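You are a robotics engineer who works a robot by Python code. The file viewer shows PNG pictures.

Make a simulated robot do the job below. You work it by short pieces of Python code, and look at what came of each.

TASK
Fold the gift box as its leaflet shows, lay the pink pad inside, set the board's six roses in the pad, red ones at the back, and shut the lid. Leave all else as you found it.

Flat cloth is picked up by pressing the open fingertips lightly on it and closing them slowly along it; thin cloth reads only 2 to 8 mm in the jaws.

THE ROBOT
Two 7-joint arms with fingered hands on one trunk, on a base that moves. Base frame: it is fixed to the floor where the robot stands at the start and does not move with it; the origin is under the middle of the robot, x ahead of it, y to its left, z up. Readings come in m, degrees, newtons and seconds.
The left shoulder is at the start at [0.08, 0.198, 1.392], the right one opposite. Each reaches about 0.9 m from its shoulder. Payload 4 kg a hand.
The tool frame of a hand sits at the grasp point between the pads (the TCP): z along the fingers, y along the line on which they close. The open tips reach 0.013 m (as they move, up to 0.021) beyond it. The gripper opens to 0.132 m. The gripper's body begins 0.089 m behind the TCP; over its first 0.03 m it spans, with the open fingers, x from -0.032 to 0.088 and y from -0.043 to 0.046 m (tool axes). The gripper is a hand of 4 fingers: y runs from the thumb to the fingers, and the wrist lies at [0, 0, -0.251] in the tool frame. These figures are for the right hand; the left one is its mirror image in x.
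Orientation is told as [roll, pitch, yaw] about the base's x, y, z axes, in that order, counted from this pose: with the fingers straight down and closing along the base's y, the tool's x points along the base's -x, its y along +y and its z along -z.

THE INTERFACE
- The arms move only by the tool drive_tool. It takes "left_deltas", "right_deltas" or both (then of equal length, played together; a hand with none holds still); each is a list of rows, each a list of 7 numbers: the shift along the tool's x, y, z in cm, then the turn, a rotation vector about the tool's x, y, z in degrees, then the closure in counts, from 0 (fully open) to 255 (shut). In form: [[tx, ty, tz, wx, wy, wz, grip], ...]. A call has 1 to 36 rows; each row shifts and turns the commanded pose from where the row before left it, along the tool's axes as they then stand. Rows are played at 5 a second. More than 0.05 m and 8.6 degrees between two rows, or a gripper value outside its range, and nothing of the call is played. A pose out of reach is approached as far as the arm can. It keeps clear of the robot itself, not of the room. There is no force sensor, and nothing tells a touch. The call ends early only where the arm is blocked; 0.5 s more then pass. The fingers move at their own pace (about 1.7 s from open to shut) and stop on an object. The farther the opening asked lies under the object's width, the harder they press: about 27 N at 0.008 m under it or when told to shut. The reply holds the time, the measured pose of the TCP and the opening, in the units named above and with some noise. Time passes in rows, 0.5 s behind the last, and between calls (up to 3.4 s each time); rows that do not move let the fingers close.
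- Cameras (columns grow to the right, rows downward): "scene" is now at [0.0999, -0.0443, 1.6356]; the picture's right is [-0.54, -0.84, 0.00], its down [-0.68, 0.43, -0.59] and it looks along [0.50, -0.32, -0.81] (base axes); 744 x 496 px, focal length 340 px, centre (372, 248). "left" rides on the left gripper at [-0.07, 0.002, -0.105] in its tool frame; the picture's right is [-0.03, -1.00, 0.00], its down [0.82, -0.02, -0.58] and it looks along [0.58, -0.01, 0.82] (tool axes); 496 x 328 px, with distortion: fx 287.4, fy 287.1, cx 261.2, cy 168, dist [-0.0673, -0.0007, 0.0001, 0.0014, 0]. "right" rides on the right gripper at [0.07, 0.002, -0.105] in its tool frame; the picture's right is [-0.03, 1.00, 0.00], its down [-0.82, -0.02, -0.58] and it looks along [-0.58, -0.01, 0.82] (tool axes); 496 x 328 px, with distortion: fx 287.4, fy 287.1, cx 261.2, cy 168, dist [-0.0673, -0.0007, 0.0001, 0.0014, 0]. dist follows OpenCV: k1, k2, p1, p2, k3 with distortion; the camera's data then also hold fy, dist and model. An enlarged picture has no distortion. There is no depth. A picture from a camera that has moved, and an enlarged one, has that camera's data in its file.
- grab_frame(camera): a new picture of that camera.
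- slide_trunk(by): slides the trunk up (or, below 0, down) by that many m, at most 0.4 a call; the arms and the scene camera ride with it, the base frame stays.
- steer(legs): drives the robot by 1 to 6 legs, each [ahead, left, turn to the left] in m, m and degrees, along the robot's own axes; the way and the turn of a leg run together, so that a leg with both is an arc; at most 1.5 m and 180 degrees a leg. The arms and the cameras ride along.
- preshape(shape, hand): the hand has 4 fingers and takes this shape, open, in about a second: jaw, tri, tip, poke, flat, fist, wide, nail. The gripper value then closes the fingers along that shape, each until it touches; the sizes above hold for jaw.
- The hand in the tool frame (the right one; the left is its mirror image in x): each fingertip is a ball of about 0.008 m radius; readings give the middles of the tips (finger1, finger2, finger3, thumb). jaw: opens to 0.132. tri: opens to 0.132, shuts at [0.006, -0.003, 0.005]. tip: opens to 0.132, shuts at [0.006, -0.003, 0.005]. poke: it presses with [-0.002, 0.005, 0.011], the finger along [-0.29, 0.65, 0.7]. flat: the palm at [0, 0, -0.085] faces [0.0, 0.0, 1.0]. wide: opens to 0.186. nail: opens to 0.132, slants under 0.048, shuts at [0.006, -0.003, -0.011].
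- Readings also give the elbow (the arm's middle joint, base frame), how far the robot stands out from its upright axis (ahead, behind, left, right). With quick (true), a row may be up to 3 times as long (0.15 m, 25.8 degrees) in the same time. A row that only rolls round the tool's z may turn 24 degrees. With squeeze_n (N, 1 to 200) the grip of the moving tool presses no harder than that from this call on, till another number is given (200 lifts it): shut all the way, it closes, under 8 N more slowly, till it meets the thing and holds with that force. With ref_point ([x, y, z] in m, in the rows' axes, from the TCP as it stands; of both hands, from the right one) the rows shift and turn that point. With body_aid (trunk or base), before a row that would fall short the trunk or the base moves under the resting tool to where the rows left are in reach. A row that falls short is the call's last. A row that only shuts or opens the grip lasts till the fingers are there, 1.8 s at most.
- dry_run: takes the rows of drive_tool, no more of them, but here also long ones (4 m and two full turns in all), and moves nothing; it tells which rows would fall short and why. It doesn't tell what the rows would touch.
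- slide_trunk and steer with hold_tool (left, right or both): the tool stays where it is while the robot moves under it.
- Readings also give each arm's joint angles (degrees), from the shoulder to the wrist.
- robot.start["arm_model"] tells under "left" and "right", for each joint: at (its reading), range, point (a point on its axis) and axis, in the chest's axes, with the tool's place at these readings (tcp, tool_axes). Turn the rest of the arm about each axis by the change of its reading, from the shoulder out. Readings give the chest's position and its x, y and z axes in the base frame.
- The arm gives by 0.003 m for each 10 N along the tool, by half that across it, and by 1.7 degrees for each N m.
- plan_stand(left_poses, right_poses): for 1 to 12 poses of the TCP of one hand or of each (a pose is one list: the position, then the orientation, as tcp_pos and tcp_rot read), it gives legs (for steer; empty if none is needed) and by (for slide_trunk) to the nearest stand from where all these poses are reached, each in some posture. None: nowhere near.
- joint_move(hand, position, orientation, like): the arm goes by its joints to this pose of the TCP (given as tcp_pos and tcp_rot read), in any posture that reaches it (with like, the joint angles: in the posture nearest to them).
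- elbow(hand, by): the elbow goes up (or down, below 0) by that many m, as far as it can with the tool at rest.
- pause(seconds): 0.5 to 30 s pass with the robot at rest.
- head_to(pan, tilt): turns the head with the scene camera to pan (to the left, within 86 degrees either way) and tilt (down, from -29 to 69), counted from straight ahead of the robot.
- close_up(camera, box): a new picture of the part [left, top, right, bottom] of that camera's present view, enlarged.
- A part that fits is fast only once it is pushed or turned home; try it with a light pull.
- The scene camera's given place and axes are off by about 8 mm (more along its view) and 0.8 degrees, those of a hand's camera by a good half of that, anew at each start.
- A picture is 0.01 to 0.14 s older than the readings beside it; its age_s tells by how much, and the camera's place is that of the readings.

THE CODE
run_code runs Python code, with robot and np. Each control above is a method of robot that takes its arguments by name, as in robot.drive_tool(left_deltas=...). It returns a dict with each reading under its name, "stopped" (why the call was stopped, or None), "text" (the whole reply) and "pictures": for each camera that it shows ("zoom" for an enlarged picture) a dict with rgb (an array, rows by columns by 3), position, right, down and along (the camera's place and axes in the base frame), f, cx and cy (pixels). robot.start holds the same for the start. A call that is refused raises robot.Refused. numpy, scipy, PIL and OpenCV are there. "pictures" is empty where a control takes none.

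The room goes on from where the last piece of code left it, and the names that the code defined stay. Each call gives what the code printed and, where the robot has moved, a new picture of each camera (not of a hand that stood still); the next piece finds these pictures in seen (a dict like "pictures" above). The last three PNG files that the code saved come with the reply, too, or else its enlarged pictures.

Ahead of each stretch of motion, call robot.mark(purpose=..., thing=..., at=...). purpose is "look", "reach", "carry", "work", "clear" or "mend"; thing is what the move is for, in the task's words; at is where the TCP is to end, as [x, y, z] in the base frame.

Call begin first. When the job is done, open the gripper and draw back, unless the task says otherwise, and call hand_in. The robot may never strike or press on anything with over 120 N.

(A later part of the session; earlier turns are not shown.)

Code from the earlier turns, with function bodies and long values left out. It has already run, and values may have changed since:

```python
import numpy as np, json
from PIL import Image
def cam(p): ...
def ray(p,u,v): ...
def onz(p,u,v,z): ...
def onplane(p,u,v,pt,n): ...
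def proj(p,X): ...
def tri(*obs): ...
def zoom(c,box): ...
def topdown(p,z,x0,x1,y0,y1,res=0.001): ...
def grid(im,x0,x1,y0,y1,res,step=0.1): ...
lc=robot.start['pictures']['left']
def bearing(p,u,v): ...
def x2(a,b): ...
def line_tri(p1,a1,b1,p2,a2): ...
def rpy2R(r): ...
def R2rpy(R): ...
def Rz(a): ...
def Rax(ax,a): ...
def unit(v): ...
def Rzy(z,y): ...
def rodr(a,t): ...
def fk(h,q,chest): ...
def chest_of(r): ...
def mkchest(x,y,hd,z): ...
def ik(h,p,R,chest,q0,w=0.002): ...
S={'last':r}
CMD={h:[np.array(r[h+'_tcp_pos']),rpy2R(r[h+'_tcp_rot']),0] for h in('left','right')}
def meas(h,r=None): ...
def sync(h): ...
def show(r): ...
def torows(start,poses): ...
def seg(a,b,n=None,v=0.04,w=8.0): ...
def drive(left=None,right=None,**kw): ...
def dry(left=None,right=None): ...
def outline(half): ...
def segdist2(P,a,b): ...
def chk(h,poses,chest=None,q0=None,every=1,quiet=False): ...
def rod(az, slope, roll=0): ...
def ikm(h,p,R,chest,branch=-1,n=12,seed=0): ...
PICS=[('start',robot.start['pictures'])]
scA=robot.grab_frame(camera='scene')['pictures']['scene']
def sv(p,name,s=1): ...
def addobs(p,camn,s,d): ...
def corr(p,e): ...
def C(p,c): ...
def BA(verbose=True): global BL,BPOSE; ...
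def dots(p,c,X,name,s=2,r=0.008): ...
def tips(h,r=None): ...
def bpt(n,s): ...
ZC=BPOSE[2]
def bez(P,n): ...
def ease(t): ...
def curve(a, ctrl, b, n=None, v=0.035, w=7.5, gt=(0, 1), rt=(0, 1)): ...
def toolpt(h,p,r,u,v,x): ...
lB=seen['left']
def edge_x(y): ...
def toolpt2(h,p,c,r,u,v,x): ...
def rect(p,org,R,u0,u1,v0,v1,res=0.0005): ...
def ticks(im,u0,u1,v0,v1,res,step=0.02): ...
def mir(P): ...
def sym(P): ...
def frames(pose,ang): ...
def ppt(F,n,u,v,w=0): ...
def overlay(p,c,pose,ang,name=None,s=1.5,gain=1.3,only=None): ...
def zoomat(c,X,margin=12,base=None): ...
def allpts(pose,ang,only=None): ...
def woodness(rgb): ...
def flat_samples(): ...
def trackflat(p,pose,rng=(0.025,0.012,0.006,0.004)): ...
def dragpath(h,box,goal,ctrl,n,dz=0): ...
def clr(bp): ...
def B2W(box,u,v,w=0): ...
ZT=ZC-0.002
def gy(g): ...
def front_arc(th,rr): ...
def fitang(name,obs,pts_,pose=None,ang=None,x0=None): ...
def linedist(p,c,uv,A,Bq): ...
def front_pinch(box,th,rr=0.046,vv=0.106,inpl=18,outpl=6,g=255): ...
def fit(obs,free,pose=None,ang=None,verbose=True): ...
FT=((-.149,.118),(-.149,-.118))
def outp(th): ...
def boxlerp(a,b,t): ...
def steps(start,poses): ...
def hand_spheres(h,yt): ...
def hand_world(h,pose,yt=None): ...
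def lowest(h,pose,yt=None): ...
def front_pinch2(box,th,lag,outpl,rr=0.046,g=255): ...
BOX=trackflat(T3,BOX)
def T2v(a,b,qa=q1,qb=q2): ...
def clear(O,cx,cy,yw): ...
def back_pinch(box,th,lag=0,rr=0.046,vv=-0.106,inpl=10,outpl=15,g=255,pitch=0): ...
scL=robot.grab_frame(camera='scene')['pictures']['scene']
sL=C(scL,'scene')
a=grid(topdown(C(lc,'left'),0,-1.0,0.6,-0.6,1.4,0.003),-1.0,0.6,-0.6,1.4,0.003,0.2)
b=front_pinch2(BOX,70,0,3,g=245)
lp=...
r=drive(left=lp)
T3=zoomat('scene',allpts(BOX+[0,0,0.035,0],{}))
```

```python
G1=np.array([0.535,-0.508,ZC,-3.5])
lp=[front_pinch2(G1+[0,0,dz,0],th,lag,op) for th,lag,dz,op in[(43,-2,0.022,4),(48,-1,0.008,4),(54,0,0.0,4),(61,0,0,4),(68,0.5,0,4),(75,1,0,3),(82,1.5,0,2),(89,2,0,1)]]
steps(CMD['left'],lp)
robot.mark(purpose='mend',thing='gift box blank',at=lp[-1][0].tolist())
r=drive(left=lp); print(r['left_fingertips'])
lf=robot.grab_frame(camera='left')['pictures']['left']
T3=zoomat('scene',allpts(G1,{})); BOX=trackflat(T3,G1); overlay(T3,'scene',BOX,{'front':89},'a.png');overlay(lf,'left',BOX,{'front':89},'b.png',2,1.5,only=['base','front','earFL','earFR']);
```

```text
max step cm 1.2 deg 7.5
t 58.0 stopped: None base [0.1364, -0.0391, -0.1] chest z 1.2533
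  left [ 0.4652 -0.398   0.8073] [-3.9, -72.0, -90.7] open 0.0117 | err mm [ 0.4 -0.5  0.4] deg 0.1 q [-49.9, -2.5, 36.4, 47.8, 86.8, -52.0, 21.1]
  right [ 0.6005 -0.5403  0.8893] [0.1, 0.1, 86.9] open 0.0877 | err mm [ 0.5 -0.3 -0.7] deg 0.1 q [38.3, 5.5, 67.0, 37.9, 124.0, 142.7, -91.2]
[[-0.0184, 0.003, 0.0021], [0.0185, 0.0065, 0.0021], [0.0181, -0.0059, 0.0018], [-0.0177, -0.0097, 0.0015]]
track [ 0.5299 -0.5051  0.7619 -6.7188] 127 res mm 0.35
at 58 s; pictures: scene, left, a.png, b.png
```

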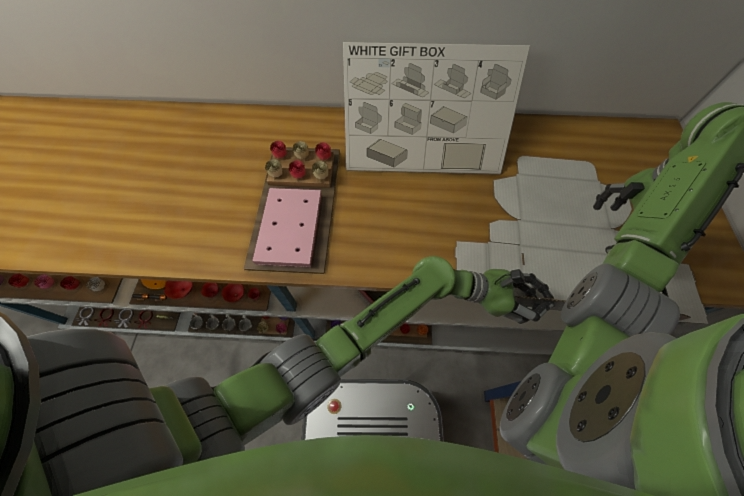

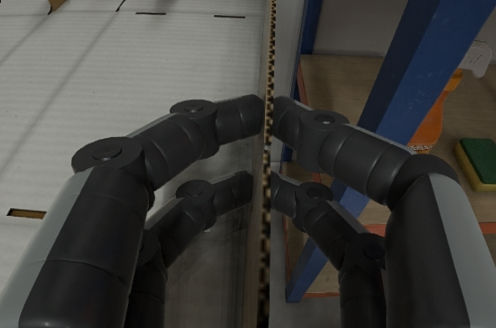

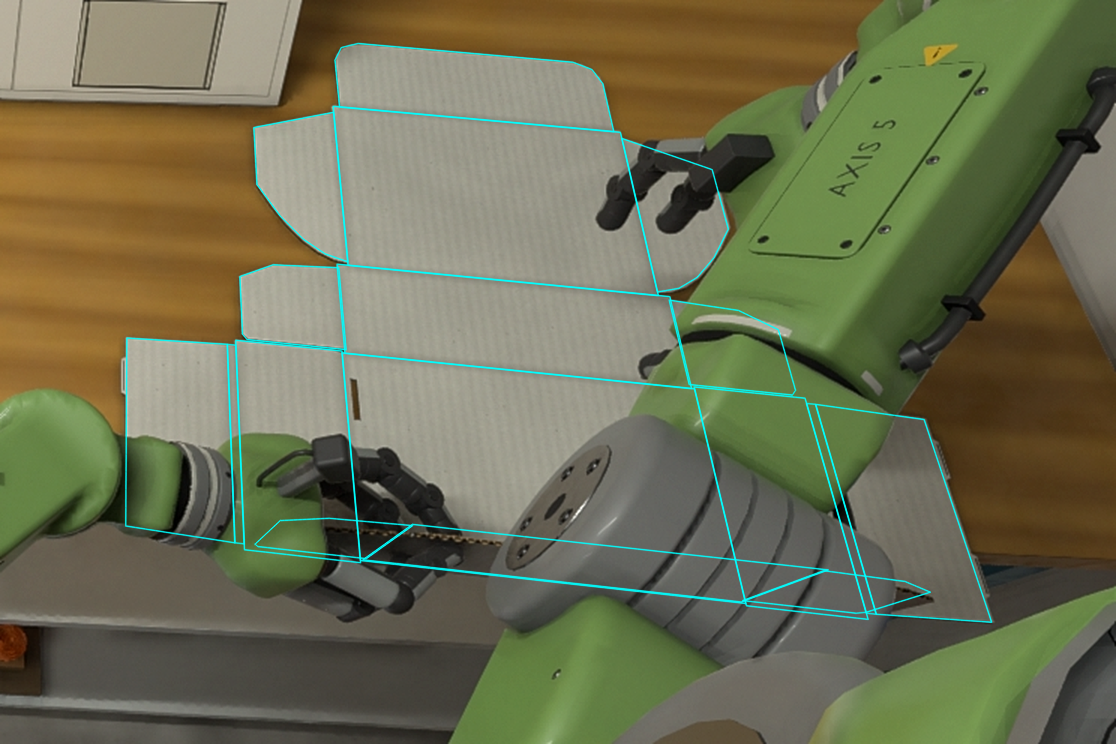

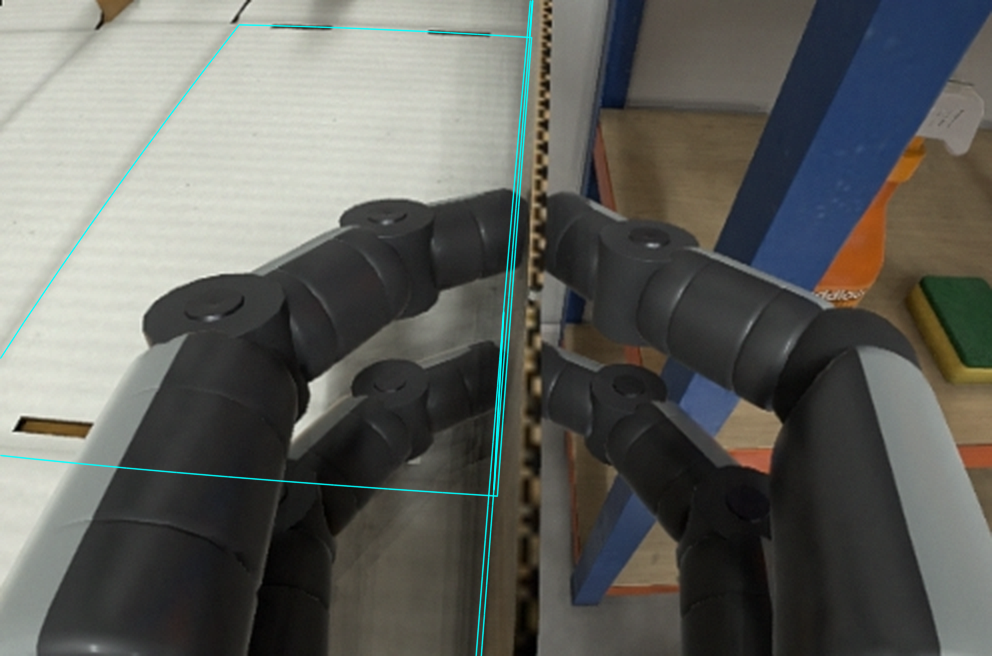

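```python
def wg(o): return 255*(1-o/0.186)
def jg(o): return 255*(1-o/0.132)
def back_pinch_L(box,th,lag=0,rr=0.047,vv=0.106,inpl=10,outpl=15,g=255,pitch=0):
    def f(t):
        R0_=rod(-90-inpl,outpl,-90); Rh=Rax([0,-1,0],t); return Rh@R0_,np.array([.076,0,-.001])+Rh@np.array([rr,vv,0])
    Rb=Rz(box[3])@Rax([0,1,0],pitch)
    return (np.array(box[:3])+Rb@f(th)[1],Rb@f(th+lag)[0],g)
b=back_pinch_L([0,0,0,0],0); print(b[1],'cam',b[1]@np.array([-0.07,0,-.105]))
RT=rpy2R([0,0,90+BOX[3]]); F=frames(BOX,{'front':85}); pT=ppt(F,'front',-0.076-0.048,0.035,-0.001); print(pT)
a=CMD['right']; top=(pT+[0,0,0.06],RT,wg(0.05))
rp=curve(a,[pT+[0.02,-0.01,0.10]],(pT,RT,wg(0.05)),n=8,gt=(0,0.4))
o=chk('right',rp,every=2); qR=o[-1][0]
pU=pT+Rz(BOX[3])@np.array([0.025,0.03,0.12])
Hb=np.r_[B2W(BOX,0.012,0.03,0.12*0.366/0.442-0.005),BOX[3]]
for cz in(1.253,1.23,1.21):
    ch=mkchest(0.1395,-0.04,0,cz); print(cz)
    chk('right',[(pU,RT,255),(pU,Rax([0,1,0],10)@RT,255)],ch,qR)
    chk('left',[back_pinch_L(Hb,0,pitch=14,vv=v_,inpl=8,outpl=20) for v_ in(0.21,0.106)],ch,[-40,20,20,40,90,-60,110])
```

```text
[[-0.9848  0.0449 -0.1677]
 [ 0.1736  0.2549 -0.9513]
 [-0.     -0.9659 -0.2588]] cam [0.0865 0.0877 0.0272]
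[ 0.4544 -0.4609  0.8087]
0 [ 0.585 -0.532  0.892] q [ 39   1  71  39 123 145 -93] e 0.0mm 0.0 post 0.113 dq 5 elbow [ 0.35 -0.35  1.07] wr [ 0.58 -0.53  1.14]
2 [ 0.538 -0.506  0.891] q [ 40 -16  82  47 119 148 -96] e 0.0mm 0.0 post 0.107 dq 9 elbow [ 0.31 -0.32  1.06] wr [ 0.54 -0.51  1.14]
4 [ 0.486 -0.478  0.869] q [ 42 -33  85  60 121 147 -96] e 0.0mm 0.0 post 0.098 dq 8 elbow [ 0.27 -0.28  1.04] wr [ 0.49 -0.48  1.12]
6 [ 0.459 -0.463  0.825] q [ 43 -38  77  70 126 139 -90] e 0.0mm 0.0 post 0.092 dq 4 elbow [ 0.24 -0.26  1.01] wr [ 0.46 -0.46  1.08]
7 [ 0.454 -0.461  0.809] q [ 43 -38  74  71 129 136 -88] e 0.0mm 0.0 post 0.091 dq 3 elbow [ 0.23 -0.25  1.01] wr [ 0.45 -0.46  1.06]
1.253
0 [ 0.483 -0.434  0.929] q [  37  -42   94   67  107  163 -103] e 8.7mm 1.4 post 0.122 dq 27 elbow [ 0.25 -0.26  1.05] wr [ 0.48 -0.43  1.17]
1 [ 0.483 -0.434  0.929] q [  33  -35   94   55  100  163 -102] e 30.5mm 4.1 post 0.139 dq 12 elbow [ 0.27 -0.27  1.06] wr [ 0.52 -0.43  1.15]
0 [ 0.688 -0.282  0.826] q [-22  59 -12  19 102 -92 110] e 24.8mm 3.8 post 0.384 dq 39 elbow [0.49 0.05 1.08] wr [ 0.73 -0.05  0.92]
1 [ 0.676 -0.385  0.826] q [-32  60 -12  19  99 -78 108] e 44.6mm 6.5 post 0.319 dq 14 elbow [0.47 0.   1.09] wr [ 0.7  -0.14  0.93]
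1.23
0 [ 0.483 -0.434  0.929] q [  37  -43   94   70  107  163 -103] e 21.3mm 3.6 post 0.122 dq 27 elbow [ 0.25 -0.26  1.03] wr [ 0.47 -0.43  1.16]
1 [ 0.483 -0.434  0.929] q [  33  -36   94   58  100  163 -103] e 44.1mm 6.2 post 0.139 dq 12 elbow [ 0.27 -0.27  1.04] wr [ 0.51 -0.43  1.14]
0 [ 0.688 -0.282  0.826] q [-22  61 -12  19 102 -94 112] e 17.8mm 2.8 post 0.387 dq 41 elbow [0.49 0.05 1.06] wr [ 0.74 -0.05  0.91]
1 [ 0.676 -0.385  0.826] q [-31  62 -12  19  99 -80 110] e 37.5mm 5.5 post 0.322 dq 14 elbow [0.47 0.   1.07] wr [ 0.71 -0.14  0.93]
1.21
0 [ 0.483 -0.434  0.929] q [  37  -43   94   72  107  163 -103] e 31.9mm 5.5 post 0.122 dq 27 elbow [ 0.25 -0.26  1.01] wr [ 0.47 -0.42  1.15]
1 [ 0.483 -0.434  0.929] q [  33  -37   94   60  100  163 -103] e 55.4mm 8.2 post 0.139 dq 12 elbow [ 0.27 -0.27  1.02] wr [ 0.51 -0.43  1.13]
0 [ 0.688 -0.282  0.826] q [-21  62 -12  19 103 -96 114] e 12.1mm 1.9 post 0.390 dq 42 elbow [0.5  0.05 1.05] wr [ 0.75 -0.05  0.91]
1 [ 0.676 -0.385  0.826] q [-31  63 -12  19 100 -81 112] e 31.6mm 4.7 post 0.325 dq 15 elbow [0.48 0.   1.06] wr [ 0.71 -0.14  0.92]
at 58 s; pictures: none, as the robot has not moved
```

```python
def hh(pl,pr,yl=None,yr=None):
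    A,ra,_=hand_world('left',pl,yl); B,rb,_=hand_world('right',pr,yr)
    return round(float((np.linalg.norm(A[:,None]-B[None],axis=2)-ra[:,None]-rb[None]).min()),4)
def postgap(h,pose,yt=None):
    X,rr,_=hand_world(h,pose,yt); d=np.hypot(np.maximum(0,np.maximum(X[:,0]-0.349,0.305-X[:,0])),np.maximum(0,np.maximum(X[:,1]+0.485,-0.53-X[:,1]))); return round(float((d-rr).min()),3)
def about(pose,c,R,t=np.zeros(3)): return (c+R@(pose[0]-c)+t,R@pose[1],pose[2])
Rb=Rz(BOX[3]); uB,vB=Rb[:,0],Rb[:,1]
F=frames(BOX,{'front':85}); pT=ppt(F,'front',-0.076-0.047,0.025,-0.001)
RT=Rax(uB,-14)@rpy2R([0,0,90+BOX[3]]); print('wrist dir',-RT[:,2])
a=CMD['right']
rp=curve(a,[pT+[0.02,-0.01,0.10]],(pT,RT,wg(0.045)),n=8,gt=(0,0.4))
o=chk('right',rp,every=2); qR=o[-1][0]; print([hh(CMD['left'],p,None,0.03) for p in rp],[postgap('right',p,0.03) for p in rp])
# lifted: wall turned out to 60 deg about the right pinch point, right hand leans 10 deg with it
t=np.array([0.02,0.03,0.08]); Ry=Rz(3)
LU=about(CMD['left'],pT,Ry@Rax(vB,-31),t); RU=about((pT,RT,255),pT,Ry@Rax(vB,-10),t)
chk('left',[LU]); chk('right',[RU],q0=qR); print(hh(LU,RU,None,0.006),postgap('right',RU,0.006))
d=dry(right=rp+seg(rp[-1],RU,n=4))
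```

```text
wrist dir [0.0283 0.2403 0.9703]
0 [ 0.585 -0.533  0.892] q [ 38   0  71  41 122 144 -92] e 0.0mm 0.0 post 0.116 dq 6 elbow [ 0.35 -0.34  1.06] wr [ 0.59 -0.53  1.14]
2 [ 0.537 -0.51   0.891] q [ 38 -18  81  52 117 145 -93] e 0.0mm 0.0 post 0.116 dq 10 elbow [ 0.31 -0.31  1.05] wr [ 0.54 -0.49  1.14]
4 [ 0.485 -0.486  0.867] q [ 38 -35  81  68 118 140 -90] e 0.0mm 0.0 post 0.116 dq 9 elbow [ 0.26 -0.27  1.02] wr [ 0.49 -0.45  1.12]
6 [ 0.458 -0.473  0.824] q [ 37 -41  72  79 122 130 -80] e 0.0mm 0.0 post 0.110 dq 6 elbow [ 0.22 -0.24  1.  ] wr [ 0.46 -0.42  1.07]
7 [ 0.453 -0.471  0.808] q [ 35 -42  68  81 124 125 -76] e 0.0mm 0.0 post 0.106 dq 5 elbow [ 0.21 -0.24  0.99] wr [ 0.46 -0.41  1.05]
[0.1319, 0.1141, 0.0932, 0.0719, 0.0533, 0.0398, 0.0358, 0.0323] [0.176, 0.155, 0.13, 0.102, 0.078, 0.06, 0.052, 0.048]
0 [ 0.481 -0.367  0.888] q [-51 -17  44  68  69 -43  10] e 0.0mm 0.0 post 0.178 dq 20 elbow [0.26 0.11 0.96] wr [ 0.45 -0.13  0.95]
0 [ 0.473 -0.441  0.888] q [ 33 -50  75  94 125 131 -78] e 0.0mm 0.0 post 0.131 dq 13 elbow [ 0.2  -0.22  1.01] wr [ 0.43 -0.38  1.13]
0.0248 0.078
every row is in reach
right fingertips at the last pose, as now bent (base frame): [[0.421, -0.456, 0.878], [0.424, -0.422, 0.869], [0.525, -0.428, 0.887], [0.522, -0.463, 0.896]]
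at 58 s; pictures: scene
```

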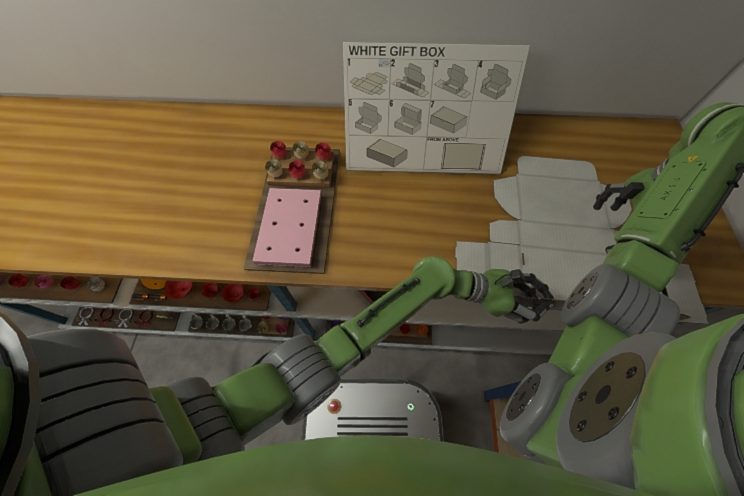

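```python
a=CMD['right']
rp=curve(a,[pT+[0.02,-0.01,0.10],pT+[-0.004,0,0.09]],(pT,RT,wg(0.045)),n=8,gt=(0,0.4))
print([np.round(p[0]-pT,3) for p in rp[3:]]); steps(a,rp)
robot.mark(purpose='reach',thing='gift box front wall',at=pT.tolist())
r=drive(right=rp)
if not r['stopped']:
    rf=robot.grab_frame(camera='right')['pictures']['right']; overlay(rf,'right',BOX,{'front':85},'a.png',2,1.5,only=['base','front','earFL','earFR']);
```

```text
[array([ 0.044, -0.021,  0.088]), array([ 0.015, -0.008,  0.074]), array([ 0.002, -0.002,  0.046]), array([-0.   , -0.   ,  0.019]), array([0., 0., 0.])]
max step cm 3.5 deg 1.8
t 60.3 stopped: None base [0.1364, -0.039, -0.1] chest z 1.2502
  left [ 0.4651 -0.3978  0.8071] [-3.2, -72.0, -91.4] open 0.0119 | err mm [ 0.3 -0.3  0.2] deg 0.3 q [-50.0, -3.1, 38.2, 46.4, 86.7, -51.8, 20.7]
  right [ 0.4529 -0.4696  0.8085] [0.1, 14.1, 83.4] open 0.0451 | err mm [-0.4  1.3  0.8] deg 0.2 q [35.3, -39.2, 64.0, 84.9, 121.2, 128.6, -78.4]
at 60 s; pictures: scene, right, a.png
```

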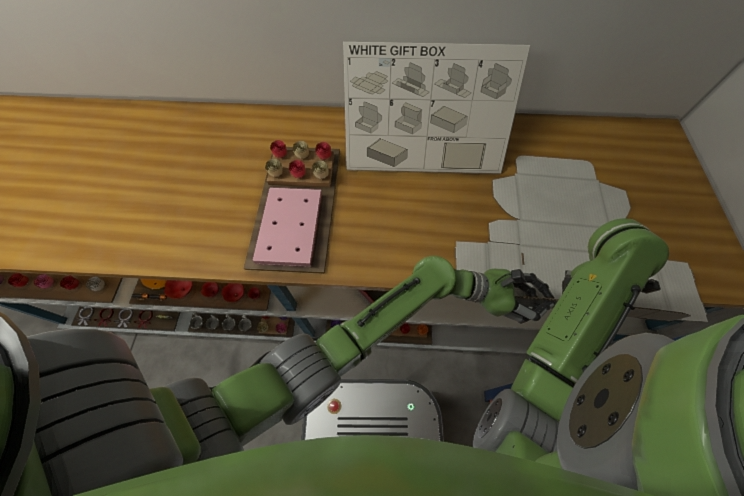

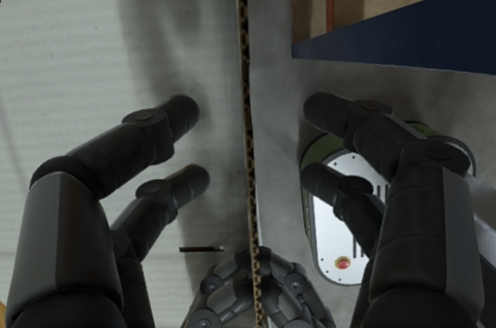

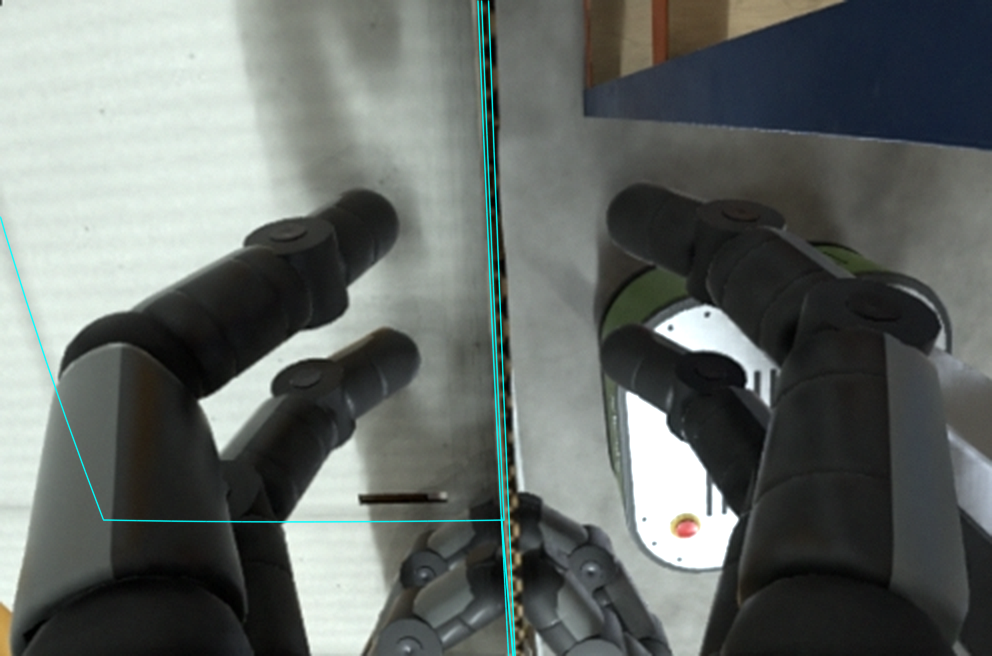

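```python
r=drive(right=[(pT,RT,255)]); print(r['right_fingertips'])
L0=tuple(CMD['left']); Rr0=tuple(CMD['right']); lp=[];rp=[]
for k in range(1,7):
    s_=k/6; e=ease(s_); Ry=Rz(3*s_)
    lp.append(about(L0,pT,Ry@Rax(vB,-31*s_),t*e)); rp.append(about(Rr0,pT,Ry@Rax(vB,-10*s_),t*e))
robot.mark(purpose='carry',thing='gift box blank',at=lp[-1][0].tolist())
r=drive(left=lp,right=rp)
T3=zoomat('scene',allpts(BOX+[0.02,0.03,0.05,0],{})); sv(T3,'a.png',1.5)
```

```text
t 62.6 stopped: None base [0.1364, -0.0391, -0.1] chest z 1.2502
  left [ 0.465  -0.3978  0.8071] [-3.2, -72.0, -91.5] open 0.0119 | err mm [ 0.2 -0.3  0.2] deg 0.3 q [-50.0, -3.1, 38.1, 46.4, 86.7, -51.8, 20.7]
  right [ 0.4526 -0.4697  0.809 ] [0.0, 14.1, 83.4] open 0.0042 | err mm [-0.7  1.2  1.3] deg 0.2 q [35.3, -39.3, 64.0, 85.1, 121.3, 128.6, -78.4]
[[0.0179, 0.0059, 0.0063], [-0.0172, 0.0071, 0.0053], [-0.0185, -0.0118, 0.0048], [0.0192, -0.012, 0.0049]]
t 63.7 stopped: stopped in row 4 (right hand): the arm was blocked (arm near the robot's body); the commanded pose is now the measured one base [0.1365, -0.0391, -0.1] chest z 1.2499
  left [ 0.4663 -0.3914  0.8241] [19.8, -70.9, -112.6] open 0.0124 | err mm [-14.7 -24.4 -64.4] deg 23.4 q [-50.5, -7.9, 41.3, 51.6, 81.9, -49.1, 18.6]
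  right [ 0.4577 -0.4645  0.8238] [-3.0, 14.3, 83.0] open 0.004 | err mm [-15.6 -23.6 -63.9] deg 7.6 q [34.9, -41.6, 64.8, 89.3, 122.4, 128.6, -78.0]
time: 63.7
left_tcp_pos: [0.4663, -0.3914, 0.8241]
left_tcp_rot: [19.8, -70.9, -112.6]
left_opening: 0.0124
left_shape: jaw
left_fingertips: [[-0.0175, 0.004, 0.0021], [0.0185, 0.0065, 0.0021], [0.0186, -0.0058, 0.0021], [-0.0193, -0.0088, 0.0023]]
left_joint angles: [-50.5, -7.9, 41.3, 51.6, 81.9, -49.1, 18.6]
left_elbow: [0.2816, 0.0804, 0.9641]
right_tcp_pos: [0.4577, -0.4645, 0.8238]
right_tcp_rot: [-3.0, 14.3, 83.0]
right_opening: 0.004
right_shape: wide
right_fingertips: [[0.0186, 0.0041, 0.0038], [-0.0185, 0.0034, 0.003], [-0.018, -0.0083, 0.0041], [0.0186, -0.0079, 0.0029]]
right_joint angles: [34.9, -41.6, 64.8, 89.3, 122.4, 128.6, -78.0]
right_elbow: [0.2066, -0.2291, 0.9883]
left joints allow a turn about the tool's z of: [200.0, -180.0]
right joints allow a turn about the tool's z of: [270.0, 0.0]
trunk travel left (down, up): [-0.66, 0.18]
robot x, y, heading: [0.1365, -0.0391, -0.1]
stands out: [0.393, 0.275, 0.299, 0.485]
chest position: [0.1404, -0.0413, 1.2499]
chest axes: [[1.0, -0.0014, -0.0017], [0.0014, 1.0, 0.0019], [0.0017, -0.0019, 1.0]]
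head pan, tilt: [0.0, 61.9]
stopped in row 4 (right hand): the arm was blocked (arm near the robot's body); the commanded pose is now the measured one
at 64 s; pictures: scene, right, left, a.png
```

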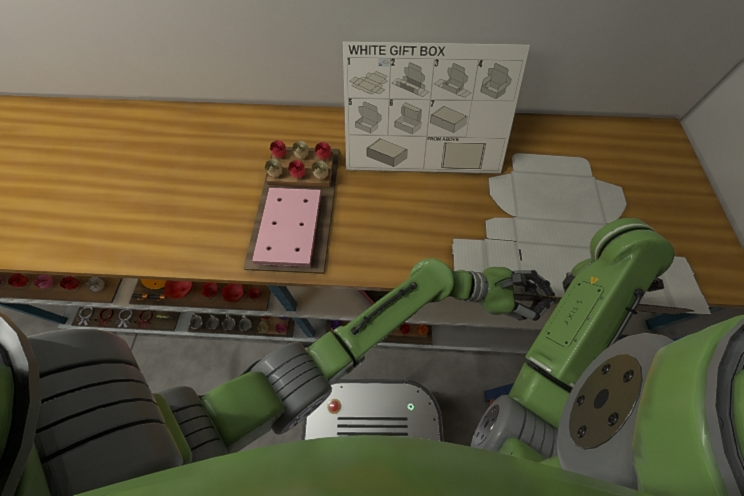

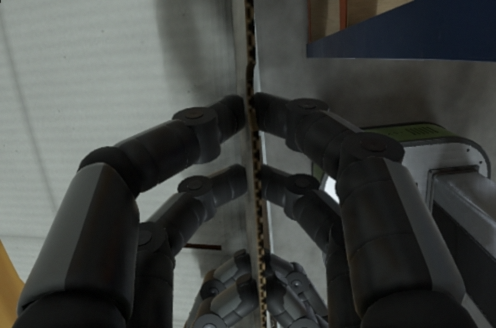

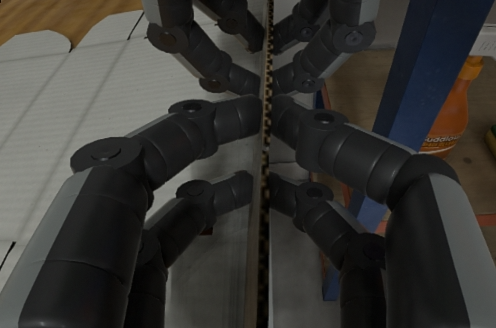

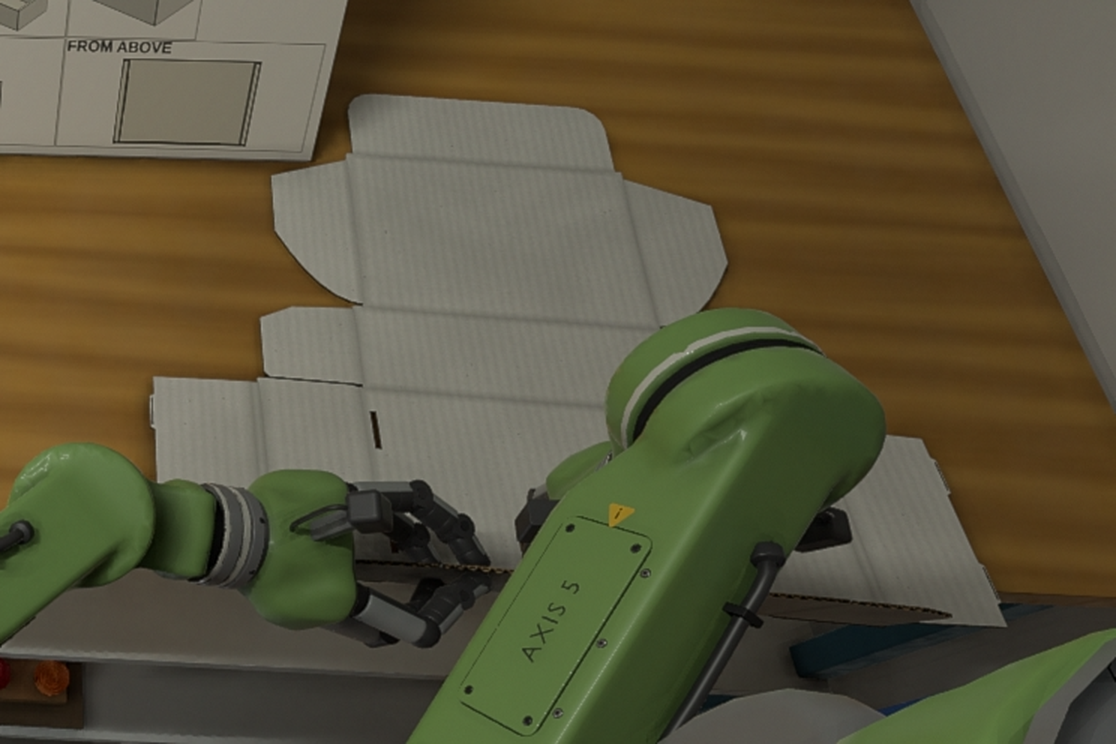

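```python
def resync(r=None):
    if r is not None: S['last']=r
    sync('left'); sync('right')
resync()
robot.mark(purpose='carry',thing='gift box blank',at=(CMD['left'][0]+[0,0,0.17]).tolist())
r=robot.slide_trunk(by=0.17); resync(r); show(r)
pT=CMD['right'][0].copy(); L0=tuple(CMD['left']); Rr0=tuple(CMD['right'])
for t in([0.07,0.03,0.07],[0.09,0.02,0.07],[0.09,0.0,0.06]):
    t=np.array(t); print(t)
    chk('left',[about(L0,pT,Rz(3)@Rax(vB,-22),t)]); chk('right',[about(Rr0,pT,Rz(3)@Rax(vB,-7),t)])
T3=zoomat('scene',allpts(BOX+[0.0,0.0,0.1,0],{}),margin=30); sv(T3,'a.png',1.5)
```

```text
t 66.2 stopped: None base [0.1364, -0.0391, -0.1] chest z 1.42
  left [ 0.4672 -0.3909  0.9931] [19.8, -71.0, -112.6] open 0.0114 | err mm [0. 0. 0.] deg 0.0 q [-50.4, -8.2, 41.8, 51.4, 81.9, -49.1, 18.6]
  right [ 0.4561 -0.463   0.9936] [-3.0, 14.3, 83.0] open 0.0039 | err mm [0. 0. 0.] deg 0.0 q [34.8, -41.9, 65.3, 89.0, 122.4, 128.6, -77.9]
[0.07 0.03 0.07]
0 [ 0.533 -0.36   1.064] q [-44 -12  46  61  75 -49   9] e 0.0mm 0.0 post 0.224 dq 10 elbow [0.28 0.1  1.14] wr [ 0.5  -0.12  1.13]
0 [ 0.526 -0.433  1.064] q [ 26 -38  74  87 119 137 -77] e 0.0mm 0.0 post 0.167 dq 9 elbow [ 0.24 -0.25  1.17] wr [ 0.49 -0.37  1.3 ]
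[0.09 0.02 0.07]
0 [ 0.553 -0.37   1.064] q [-44  -7  44  57  76 -50   7] e 0.0mm 0.0 post 0.236 dq 12 elbow [0.3  0.08 1.14] wr [ 0.52 -0.13  1.13]
0 [ 0.546 -0.443  1.064] q [ 26 -33  73  82 119 136 -77] e 0.0mm 0.0 post 0.167 dq 9 elbow [ 0.26 -0.26  1.17] wr [ 0.51 -0.38  1.3 ]
[0.09 0.   0.06]
0 [ 0.553 -0.39   1.054] q [-45  -2  41  54  76 -47   4] e 0.0mm 0.0 post 0.227 dq 14 elbow [0.31 0.07 1.14] wr [ 0.52 -0.15  1.12]
0 [ 0.546 -0.463  1.054] q [ 29 -30  70  81 122 133 -78] e 0.0mm 0.0 post 0.154 dq 12 elbow [ 0.26 -0.26  1.17] wr [ 0.51 -0.4   1.29]
at 66 s; pictures: scene, right, left, a.png
```

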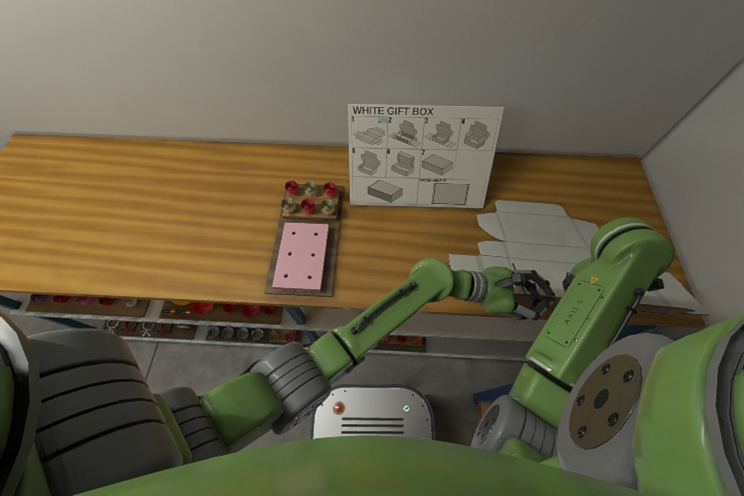

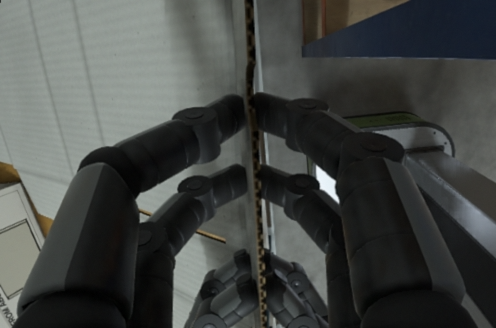

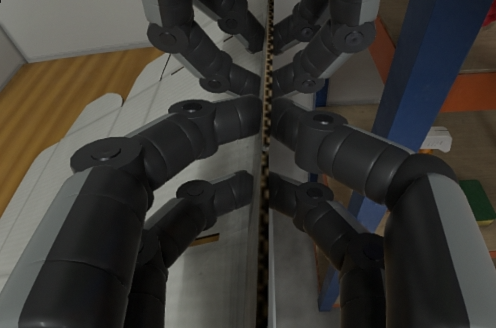

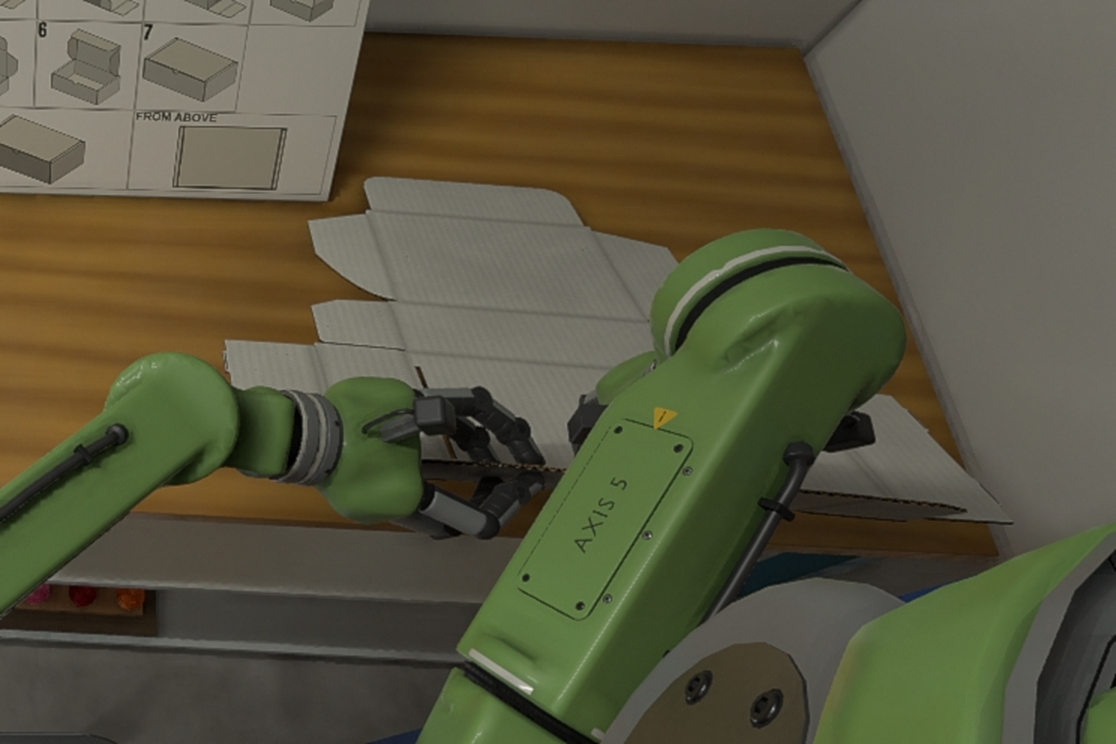

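```python
t=np.array([0.08,0.01,0.065]); lp=[];rp=[]
for k in range(1,6):
    s_=k/5; e=ease(s_); Ry=Rz(3*s_)
    lp.append(about(L0,pT,Ry@Rax(vB,-25*s_),t*e)); rp.append(about(Rr0,pT,Ry@Rax(vB,-7*s_),t*e))
robot.mark(purpose='carry',thing='gift box blank',at=lp[-1][0].tolist())
r=drive(left=lp,right=rp)
HB=np.array([0.64,-0.48,1.0,-3.5,0,8.])
T3=zoomat('scene',allpts(HB,{}),margin=20); sv(T3,'a.png',1.5)
lf=robot.grab_frame(camera='left')['pictures']['left']; rf=robot.grab_frame(camera='right')['pictures']['right']
```

```text
t 67.7 stopped: None base [0.1364, -0.0391, -0.1] chest z 1.4201
  left [ 0.5427 -0.381   1.0586] [64.4, -55.6, -150.1] open 0.0109 | err mm [-0.7 -0.6 -0.6] deg 0.7 q [-45.7, -7.2, 42.8, 58.1, 74.8, -46.2, 4.1]
  right [ 0.5383 -0.4523  1.0602] [-10.6, 14.3, 83.8] open 0.004 | err mm [2.2 0.7 1.6] deg 0.5 q [28.1, -33.6, 71.6, 84.0, 120.1, 135.2, -77.7]
at 68 s; pictures: scene, right, left, a.png
```

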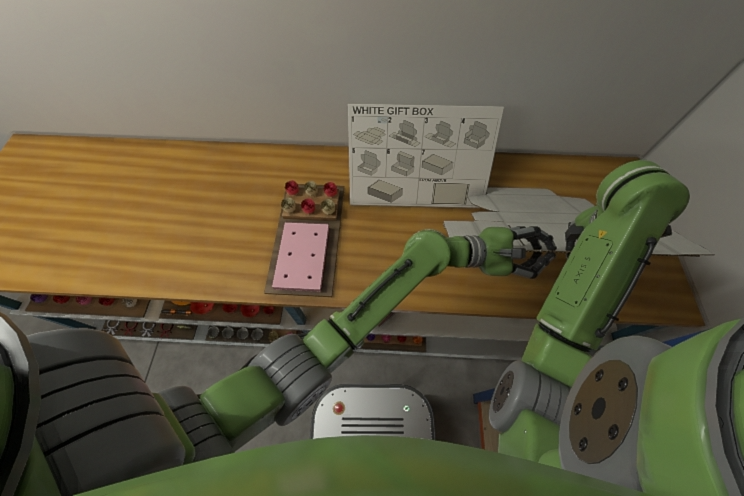

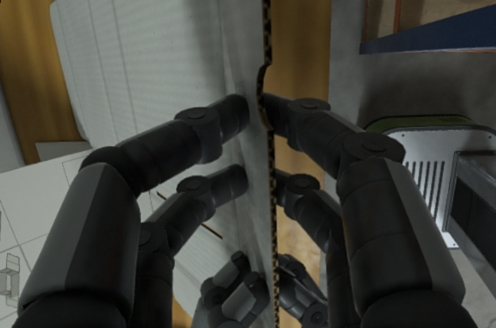

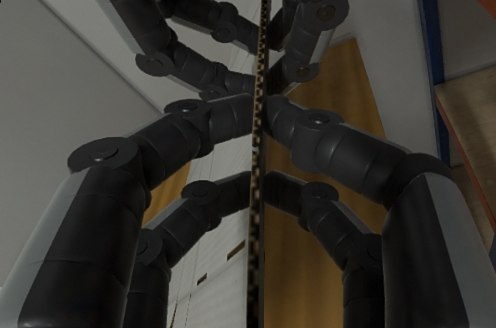

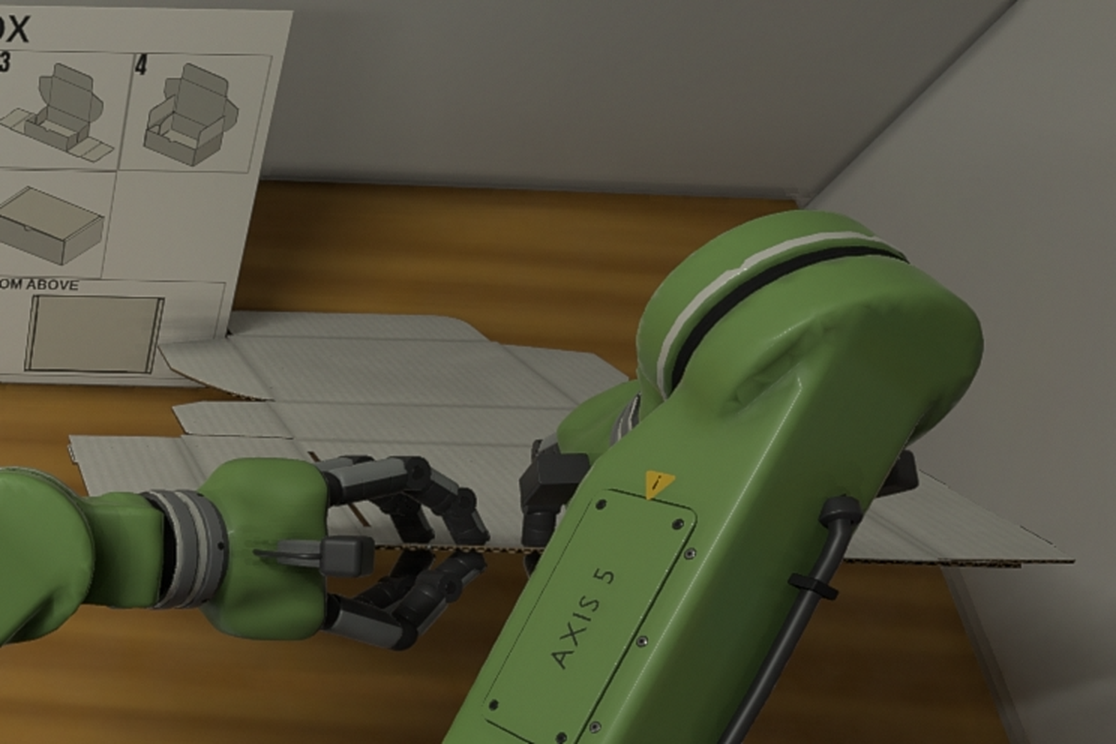

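```python
def sc_(p,s,L): return [(p,'scene',(x[0][0]/s,x[0][1]/s))+tuple(x[1:]) for x in L]
obs=sc_(T3,1.5,[((68,436),'inL',(.0703,.2705)),((172,406),'earBL',(.131,.189)),((159,343),'wingL',(.2695,.173)),((1074,561),'inR',(-.0703,-.2705)),((592,353),'wingR',(.2695,-.173)),((300,312),'tuck',(.366,.08),(.366,-.08)),((420,316),'tuck',(.366,.08),(.366,-.08)),((440,549),'front',*FT),((900,562),'front',*FT),((294,438),'base',(.0775,.12)),((272,400),'back',(.15,.114))])
obs+=[(rf,'right',(267,30),'front',*FT),(rf,'right',(273,200),'front',*FT),(rf,'right',(262,90),'front',(-.137,0)),(lf,'left',(258,100),'front',*FT),(lf,'left',(236,251),'base',(-.0405,.114)),(lf,'left',(202,279),'base',(.0405,.114))]
HB,A_=fit(obs,['x','y','z','yaw','roll','pitch','front','back','lid','sideL','sideR'],pose=[0.63,-0.48,0.99,-3.5,0,20.],ang={'front':45})
F=frames(HB,A_); print('tuck end',ppt(F,'tuck',.366,.085),'wing',ppt(F,'wingL',.2695,.173),'wingR',ppt(F,'inR',.07,-.27))
overlay(T3,'scene',HB,A_,'a.png');
```

```text
{'x': np.float64(621.4), 'y': np.float64(-486.9), 'z': np.float64(975.5), 'yaw': np.float64(-3.3), 'roll': np.float64(-1.3), 'pitch': np.float64(35.5), 'front': np.float64(25.7), 'back': np.float64(0.1), 'lid': np.float64(-0.1), 'sideL': np.float64(-0.1), 'sideR': np.float64(-0.3)} res mm [ 2.5  0.4  1.4 -0.  -1.   0.6 -0.7  0.1 -0.1  1.1 -0.   1.   0.6  0.1 -0.5 -0.1  0.1 -0.7 -0.5 -0.5 -1.  -1.8 -0.7  0.4  0.3 -0.4 -0. ]
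tuck end [ 0.9229 -0.4189  0.7618] wing [ 0.8482 -0.3265  0.8161] wingR [ 0.6661 -0.7598  0.9392]
at 68 s; pictures: a.png
```

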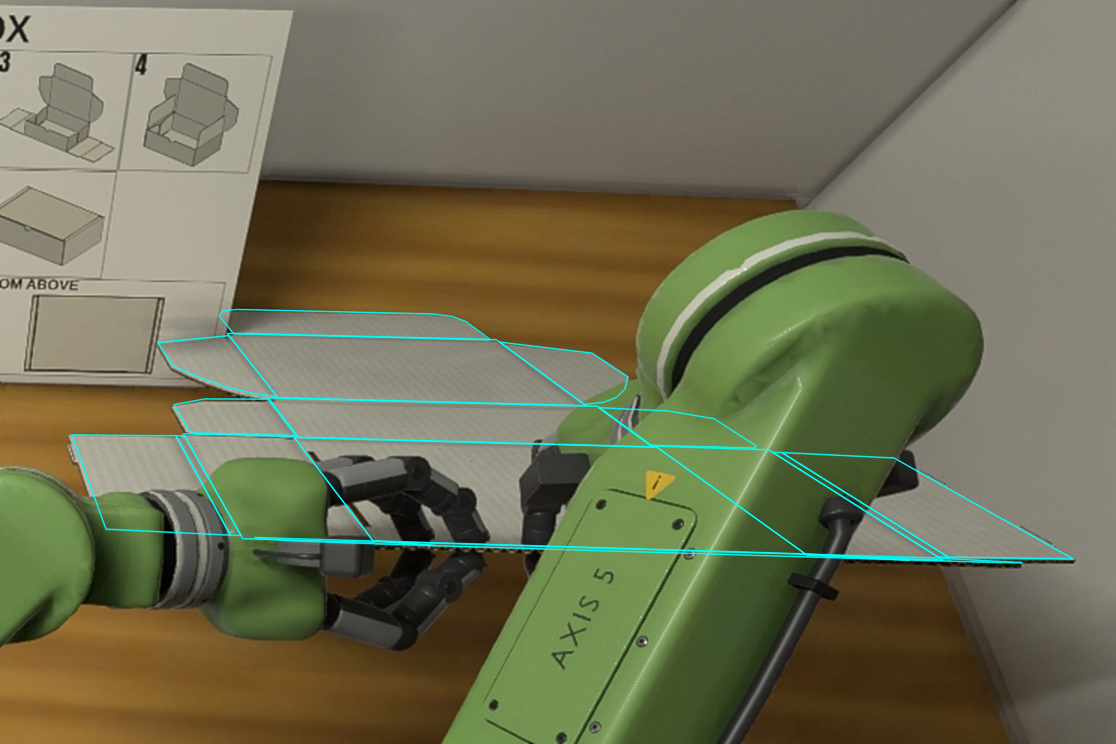

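```python
pT=CMD['right'][0].copy(); L0=tuple(CMD['left']); Rr0=tuple(CMD['right']); vB=Rz(-3.3)[:,1]
for t,al,ar in(([0.02,0.02,0.10],-10,-8),([0.03,0.02,0.12],-10,-10),([0.04,0.03,0.14],-12,-12),([0.0,0.10,0.12],-12,-12)):
    t=np.array(t); print(t,al,ar)
    LU=about(L0,pT,Rax(vB,al),t); RU=about(Rr0,pT,Rax(vB,ar),t)
    chk('left',[LU]); chk('right',[RU]); print(hh(LU,RU,0.006,0.006))
```

```text
[0.02 0.02 0.1 ] -10 -8
0 [ 0.563 -0.36   1.16 ] q [-43 -11  53  66  68 -54  10] e 0.0mm 0.0 post 0.249 dq 10 elbow [0.3  0.09 1.15] wr [ 0.52 -0.12  1.21]
0 [ 0.556 -0.433  1.159] q [ 26 -37  87  84 115 145 -82] e 0.0mm 0.0 post 0.167 dq 15 elbow [ 0.26 -0.26  1.21] wr [ 0.48 -0.37  1.39]
0.0233
[0.03 0.02 0.12] -10 -10
0 [ 0.573 -0.36   1.18 ] q [-42 -10  55  65  68 -57  13] e 0.0mm 0.0 post 0.258 dq 12 elbow [0.31 0.08 1.16] wr [ 0.53 -0.12  1.23]
0 [ 0.566 -0.433  1.179] q [ 26 -35  89  82 115 146 -83] e 0.0mm 0.0 post 0.168 dq 18 elbow [ 0.27 -0.26  1.21] wr [ 0.49 -0.37  1.41]
0.0234
[0.04 0.03 0.14] -12 -12
0 [ 0.583 -0.35   1.2  ] q [-40 -10  56  66  68 -60  13] e 0.0mm 0.0 post 0.271 dq 13 elbow [0.31 0.08 1.17] wr [ 0.54 -0.11  1.25]
0 [ 0.576 -0.423  1.199] q [ 24 -35  92  81 113 148 -82] e 0.0mm 0.0 post 0.176 dq 20 elbow [ 0.28 -0.26  1.22] wr [ 0.49 -0.36  1.42]
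0.0234
[0.   0.1  0.12] -12 -12
0 [ 0.543 -0.28   1.18 ] q [-35 -26  57  81  73 -64  12] e 0.0mm 0.0 post 0.283 dq 23 elbow [0.26 0.13 1.14] wr [ 0.5  -0.04  1.23]
0 [ 0.536 -0.353  1.179] q [ 12 -51  89  99 107 149 -74] e 0.0mm 0.0 post 0.217 dq 18 elbow [ 0.22 -0.24  1.2 ] wr [ 0.45 -0.29  1.4 ]
0.0234
at 68 s; pictures: none, as the robot has not moved
```

```python
t=np.array([0.035,-0.005,0.12]); lp=[];rp=[]
for k in range(1,6):
    s_=k/5; e=ease(s_)
    lp.append(about(L0,pT,Rax(vB,-10*s_),t*e)); rp.append(about(Rr0,pT,Rax(vB,-10*s_),t*e))
robot.mark(purpose='carry',thing='gift box blank',at=lp[-1][0].tolist())
r=drive(left=lp,right=rp); print(r['left_fingertips'])
HB=HB+[0.04,-0.005,0.13,0,0,-5]
T3=zoomat('scene',allpts(HB,A_),margin=25); sv(T3,'a.png',1.5)
lf=robot.grab_frame(camera='left')['pictures']['left']; rf=robot.grab_frame(camera='right')['pictures']['right']
```

```text
t 69.1 stopped: None base [0.1364, -0.0391, -0.1] chest z 1.4188
  left [ 0.5767 -0.3847  1.1816] [72.0, -47.0, -156.0] open 0.0109 | err mm [-1.5  0.7  1.8] deg 0.9 q [-44.0, -5.7, 53.8, 61.3, 65.0, -54.5, 14.7]
  right [ 0.5725 -0.4578  1.1808] [-21.0, 13.1, 81.6] open 0.004 | err mm [1.4 0.2 2.2] deg 0.6 q [29.4, -30.2, 87.2, 79.7, 116.3, 147.0, -85.4]
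[[-0.0179, 0.0066, 0.002], [0.0176, 0.0041, 0.0009], [0.0178, -0.0075, 0.0021], [-0.0192, -0.0067, 0.002]]
at 70 s; pictures: scene, right, left, a.png
```

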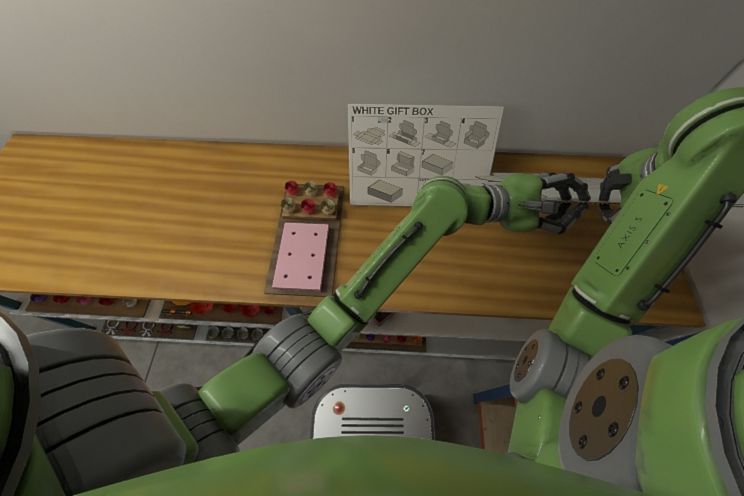

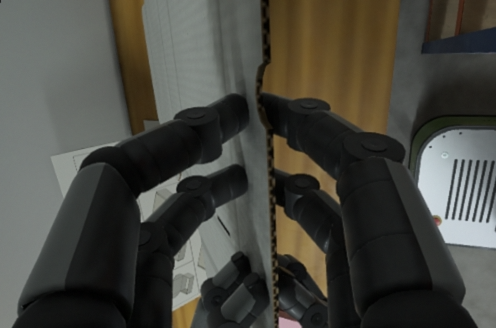

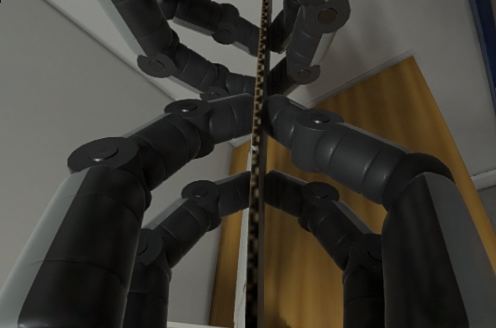

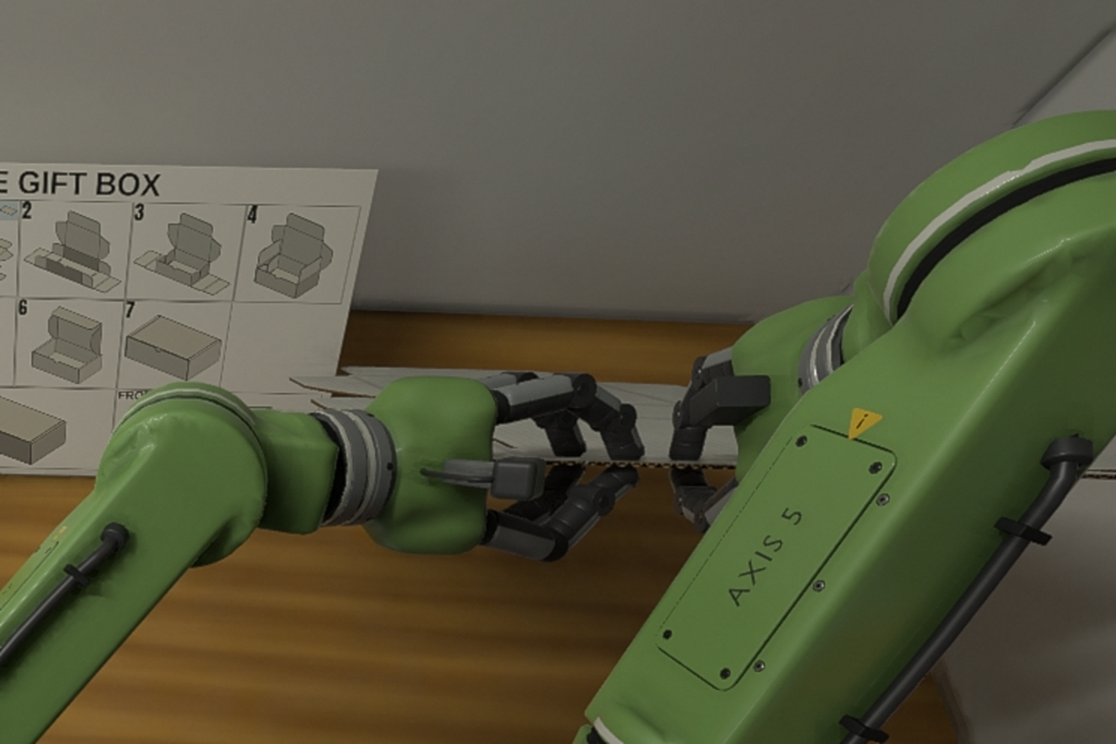

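```python
obs=sc_(T3,1.5,[((290,377),'wingL',(.2695,.173)),((450,369),'tuck',(.366,.08),(.366,-.08)),((650,464),'front',*FT),((1100,476),'front',*FT)])
obs+=[(rf,'right',(266,30),'front',*FT),(rf,'right',(273,200),'front',*FT),(rf,'right',(261,90),'front',(-.137,0)),(lf,'left',(258,100),'front',*FT),(rf,'right',(223,227),'base',(-.0405,.114)),(rf,'right',(146,12),'tuck',(.366,.08),(.366,-.08))]
HB,A2_=fit(obs[:-1],['x','y','z','yaw','roll','pitch','front'],pose=HB,ang={'front':20})
F=frames(HB,A2_); print('tuck end',ppt(F,'tuck',.366,.085),ppt(F,'tuck',.366,-.085),'wing',ppt(F,'wingL',.2695,.173),'wingR',ppt(F,'inR',.07,-.27),'front',ppt(F,'front',-.149,-.118))
overlay(rf,'right',HB,A2_,'a.png',2);overlay(T3,'scene',HB,A2_,'b.png');
```

```text
{'x': np.float64(657.7), 'y': np.float64(-491.7), 'z': np.float64(1093.3), 'yaw': np.float64(-2.5), 'roll': np.float64(-0.4), 'pitch': np.float64(43.5), 'front': np.float64(7.2)} res mm [-0.1 -0.3 -0.2  0.7  0.4 -0.8 -0.6  0.1 -0.6 -0.3  0.2  0.3]
tuck end [ 0.926  -0.4181  0.8408] [ 0.9195 -0.588   0.8417] wing [ 0.8594 -0.3272  0.9068] wingR [ 0.6981 -0.7637  1.0465] front [ 0.552  -0.6052  1.2027]
at 70 s; pictures: a.png, b.png
```

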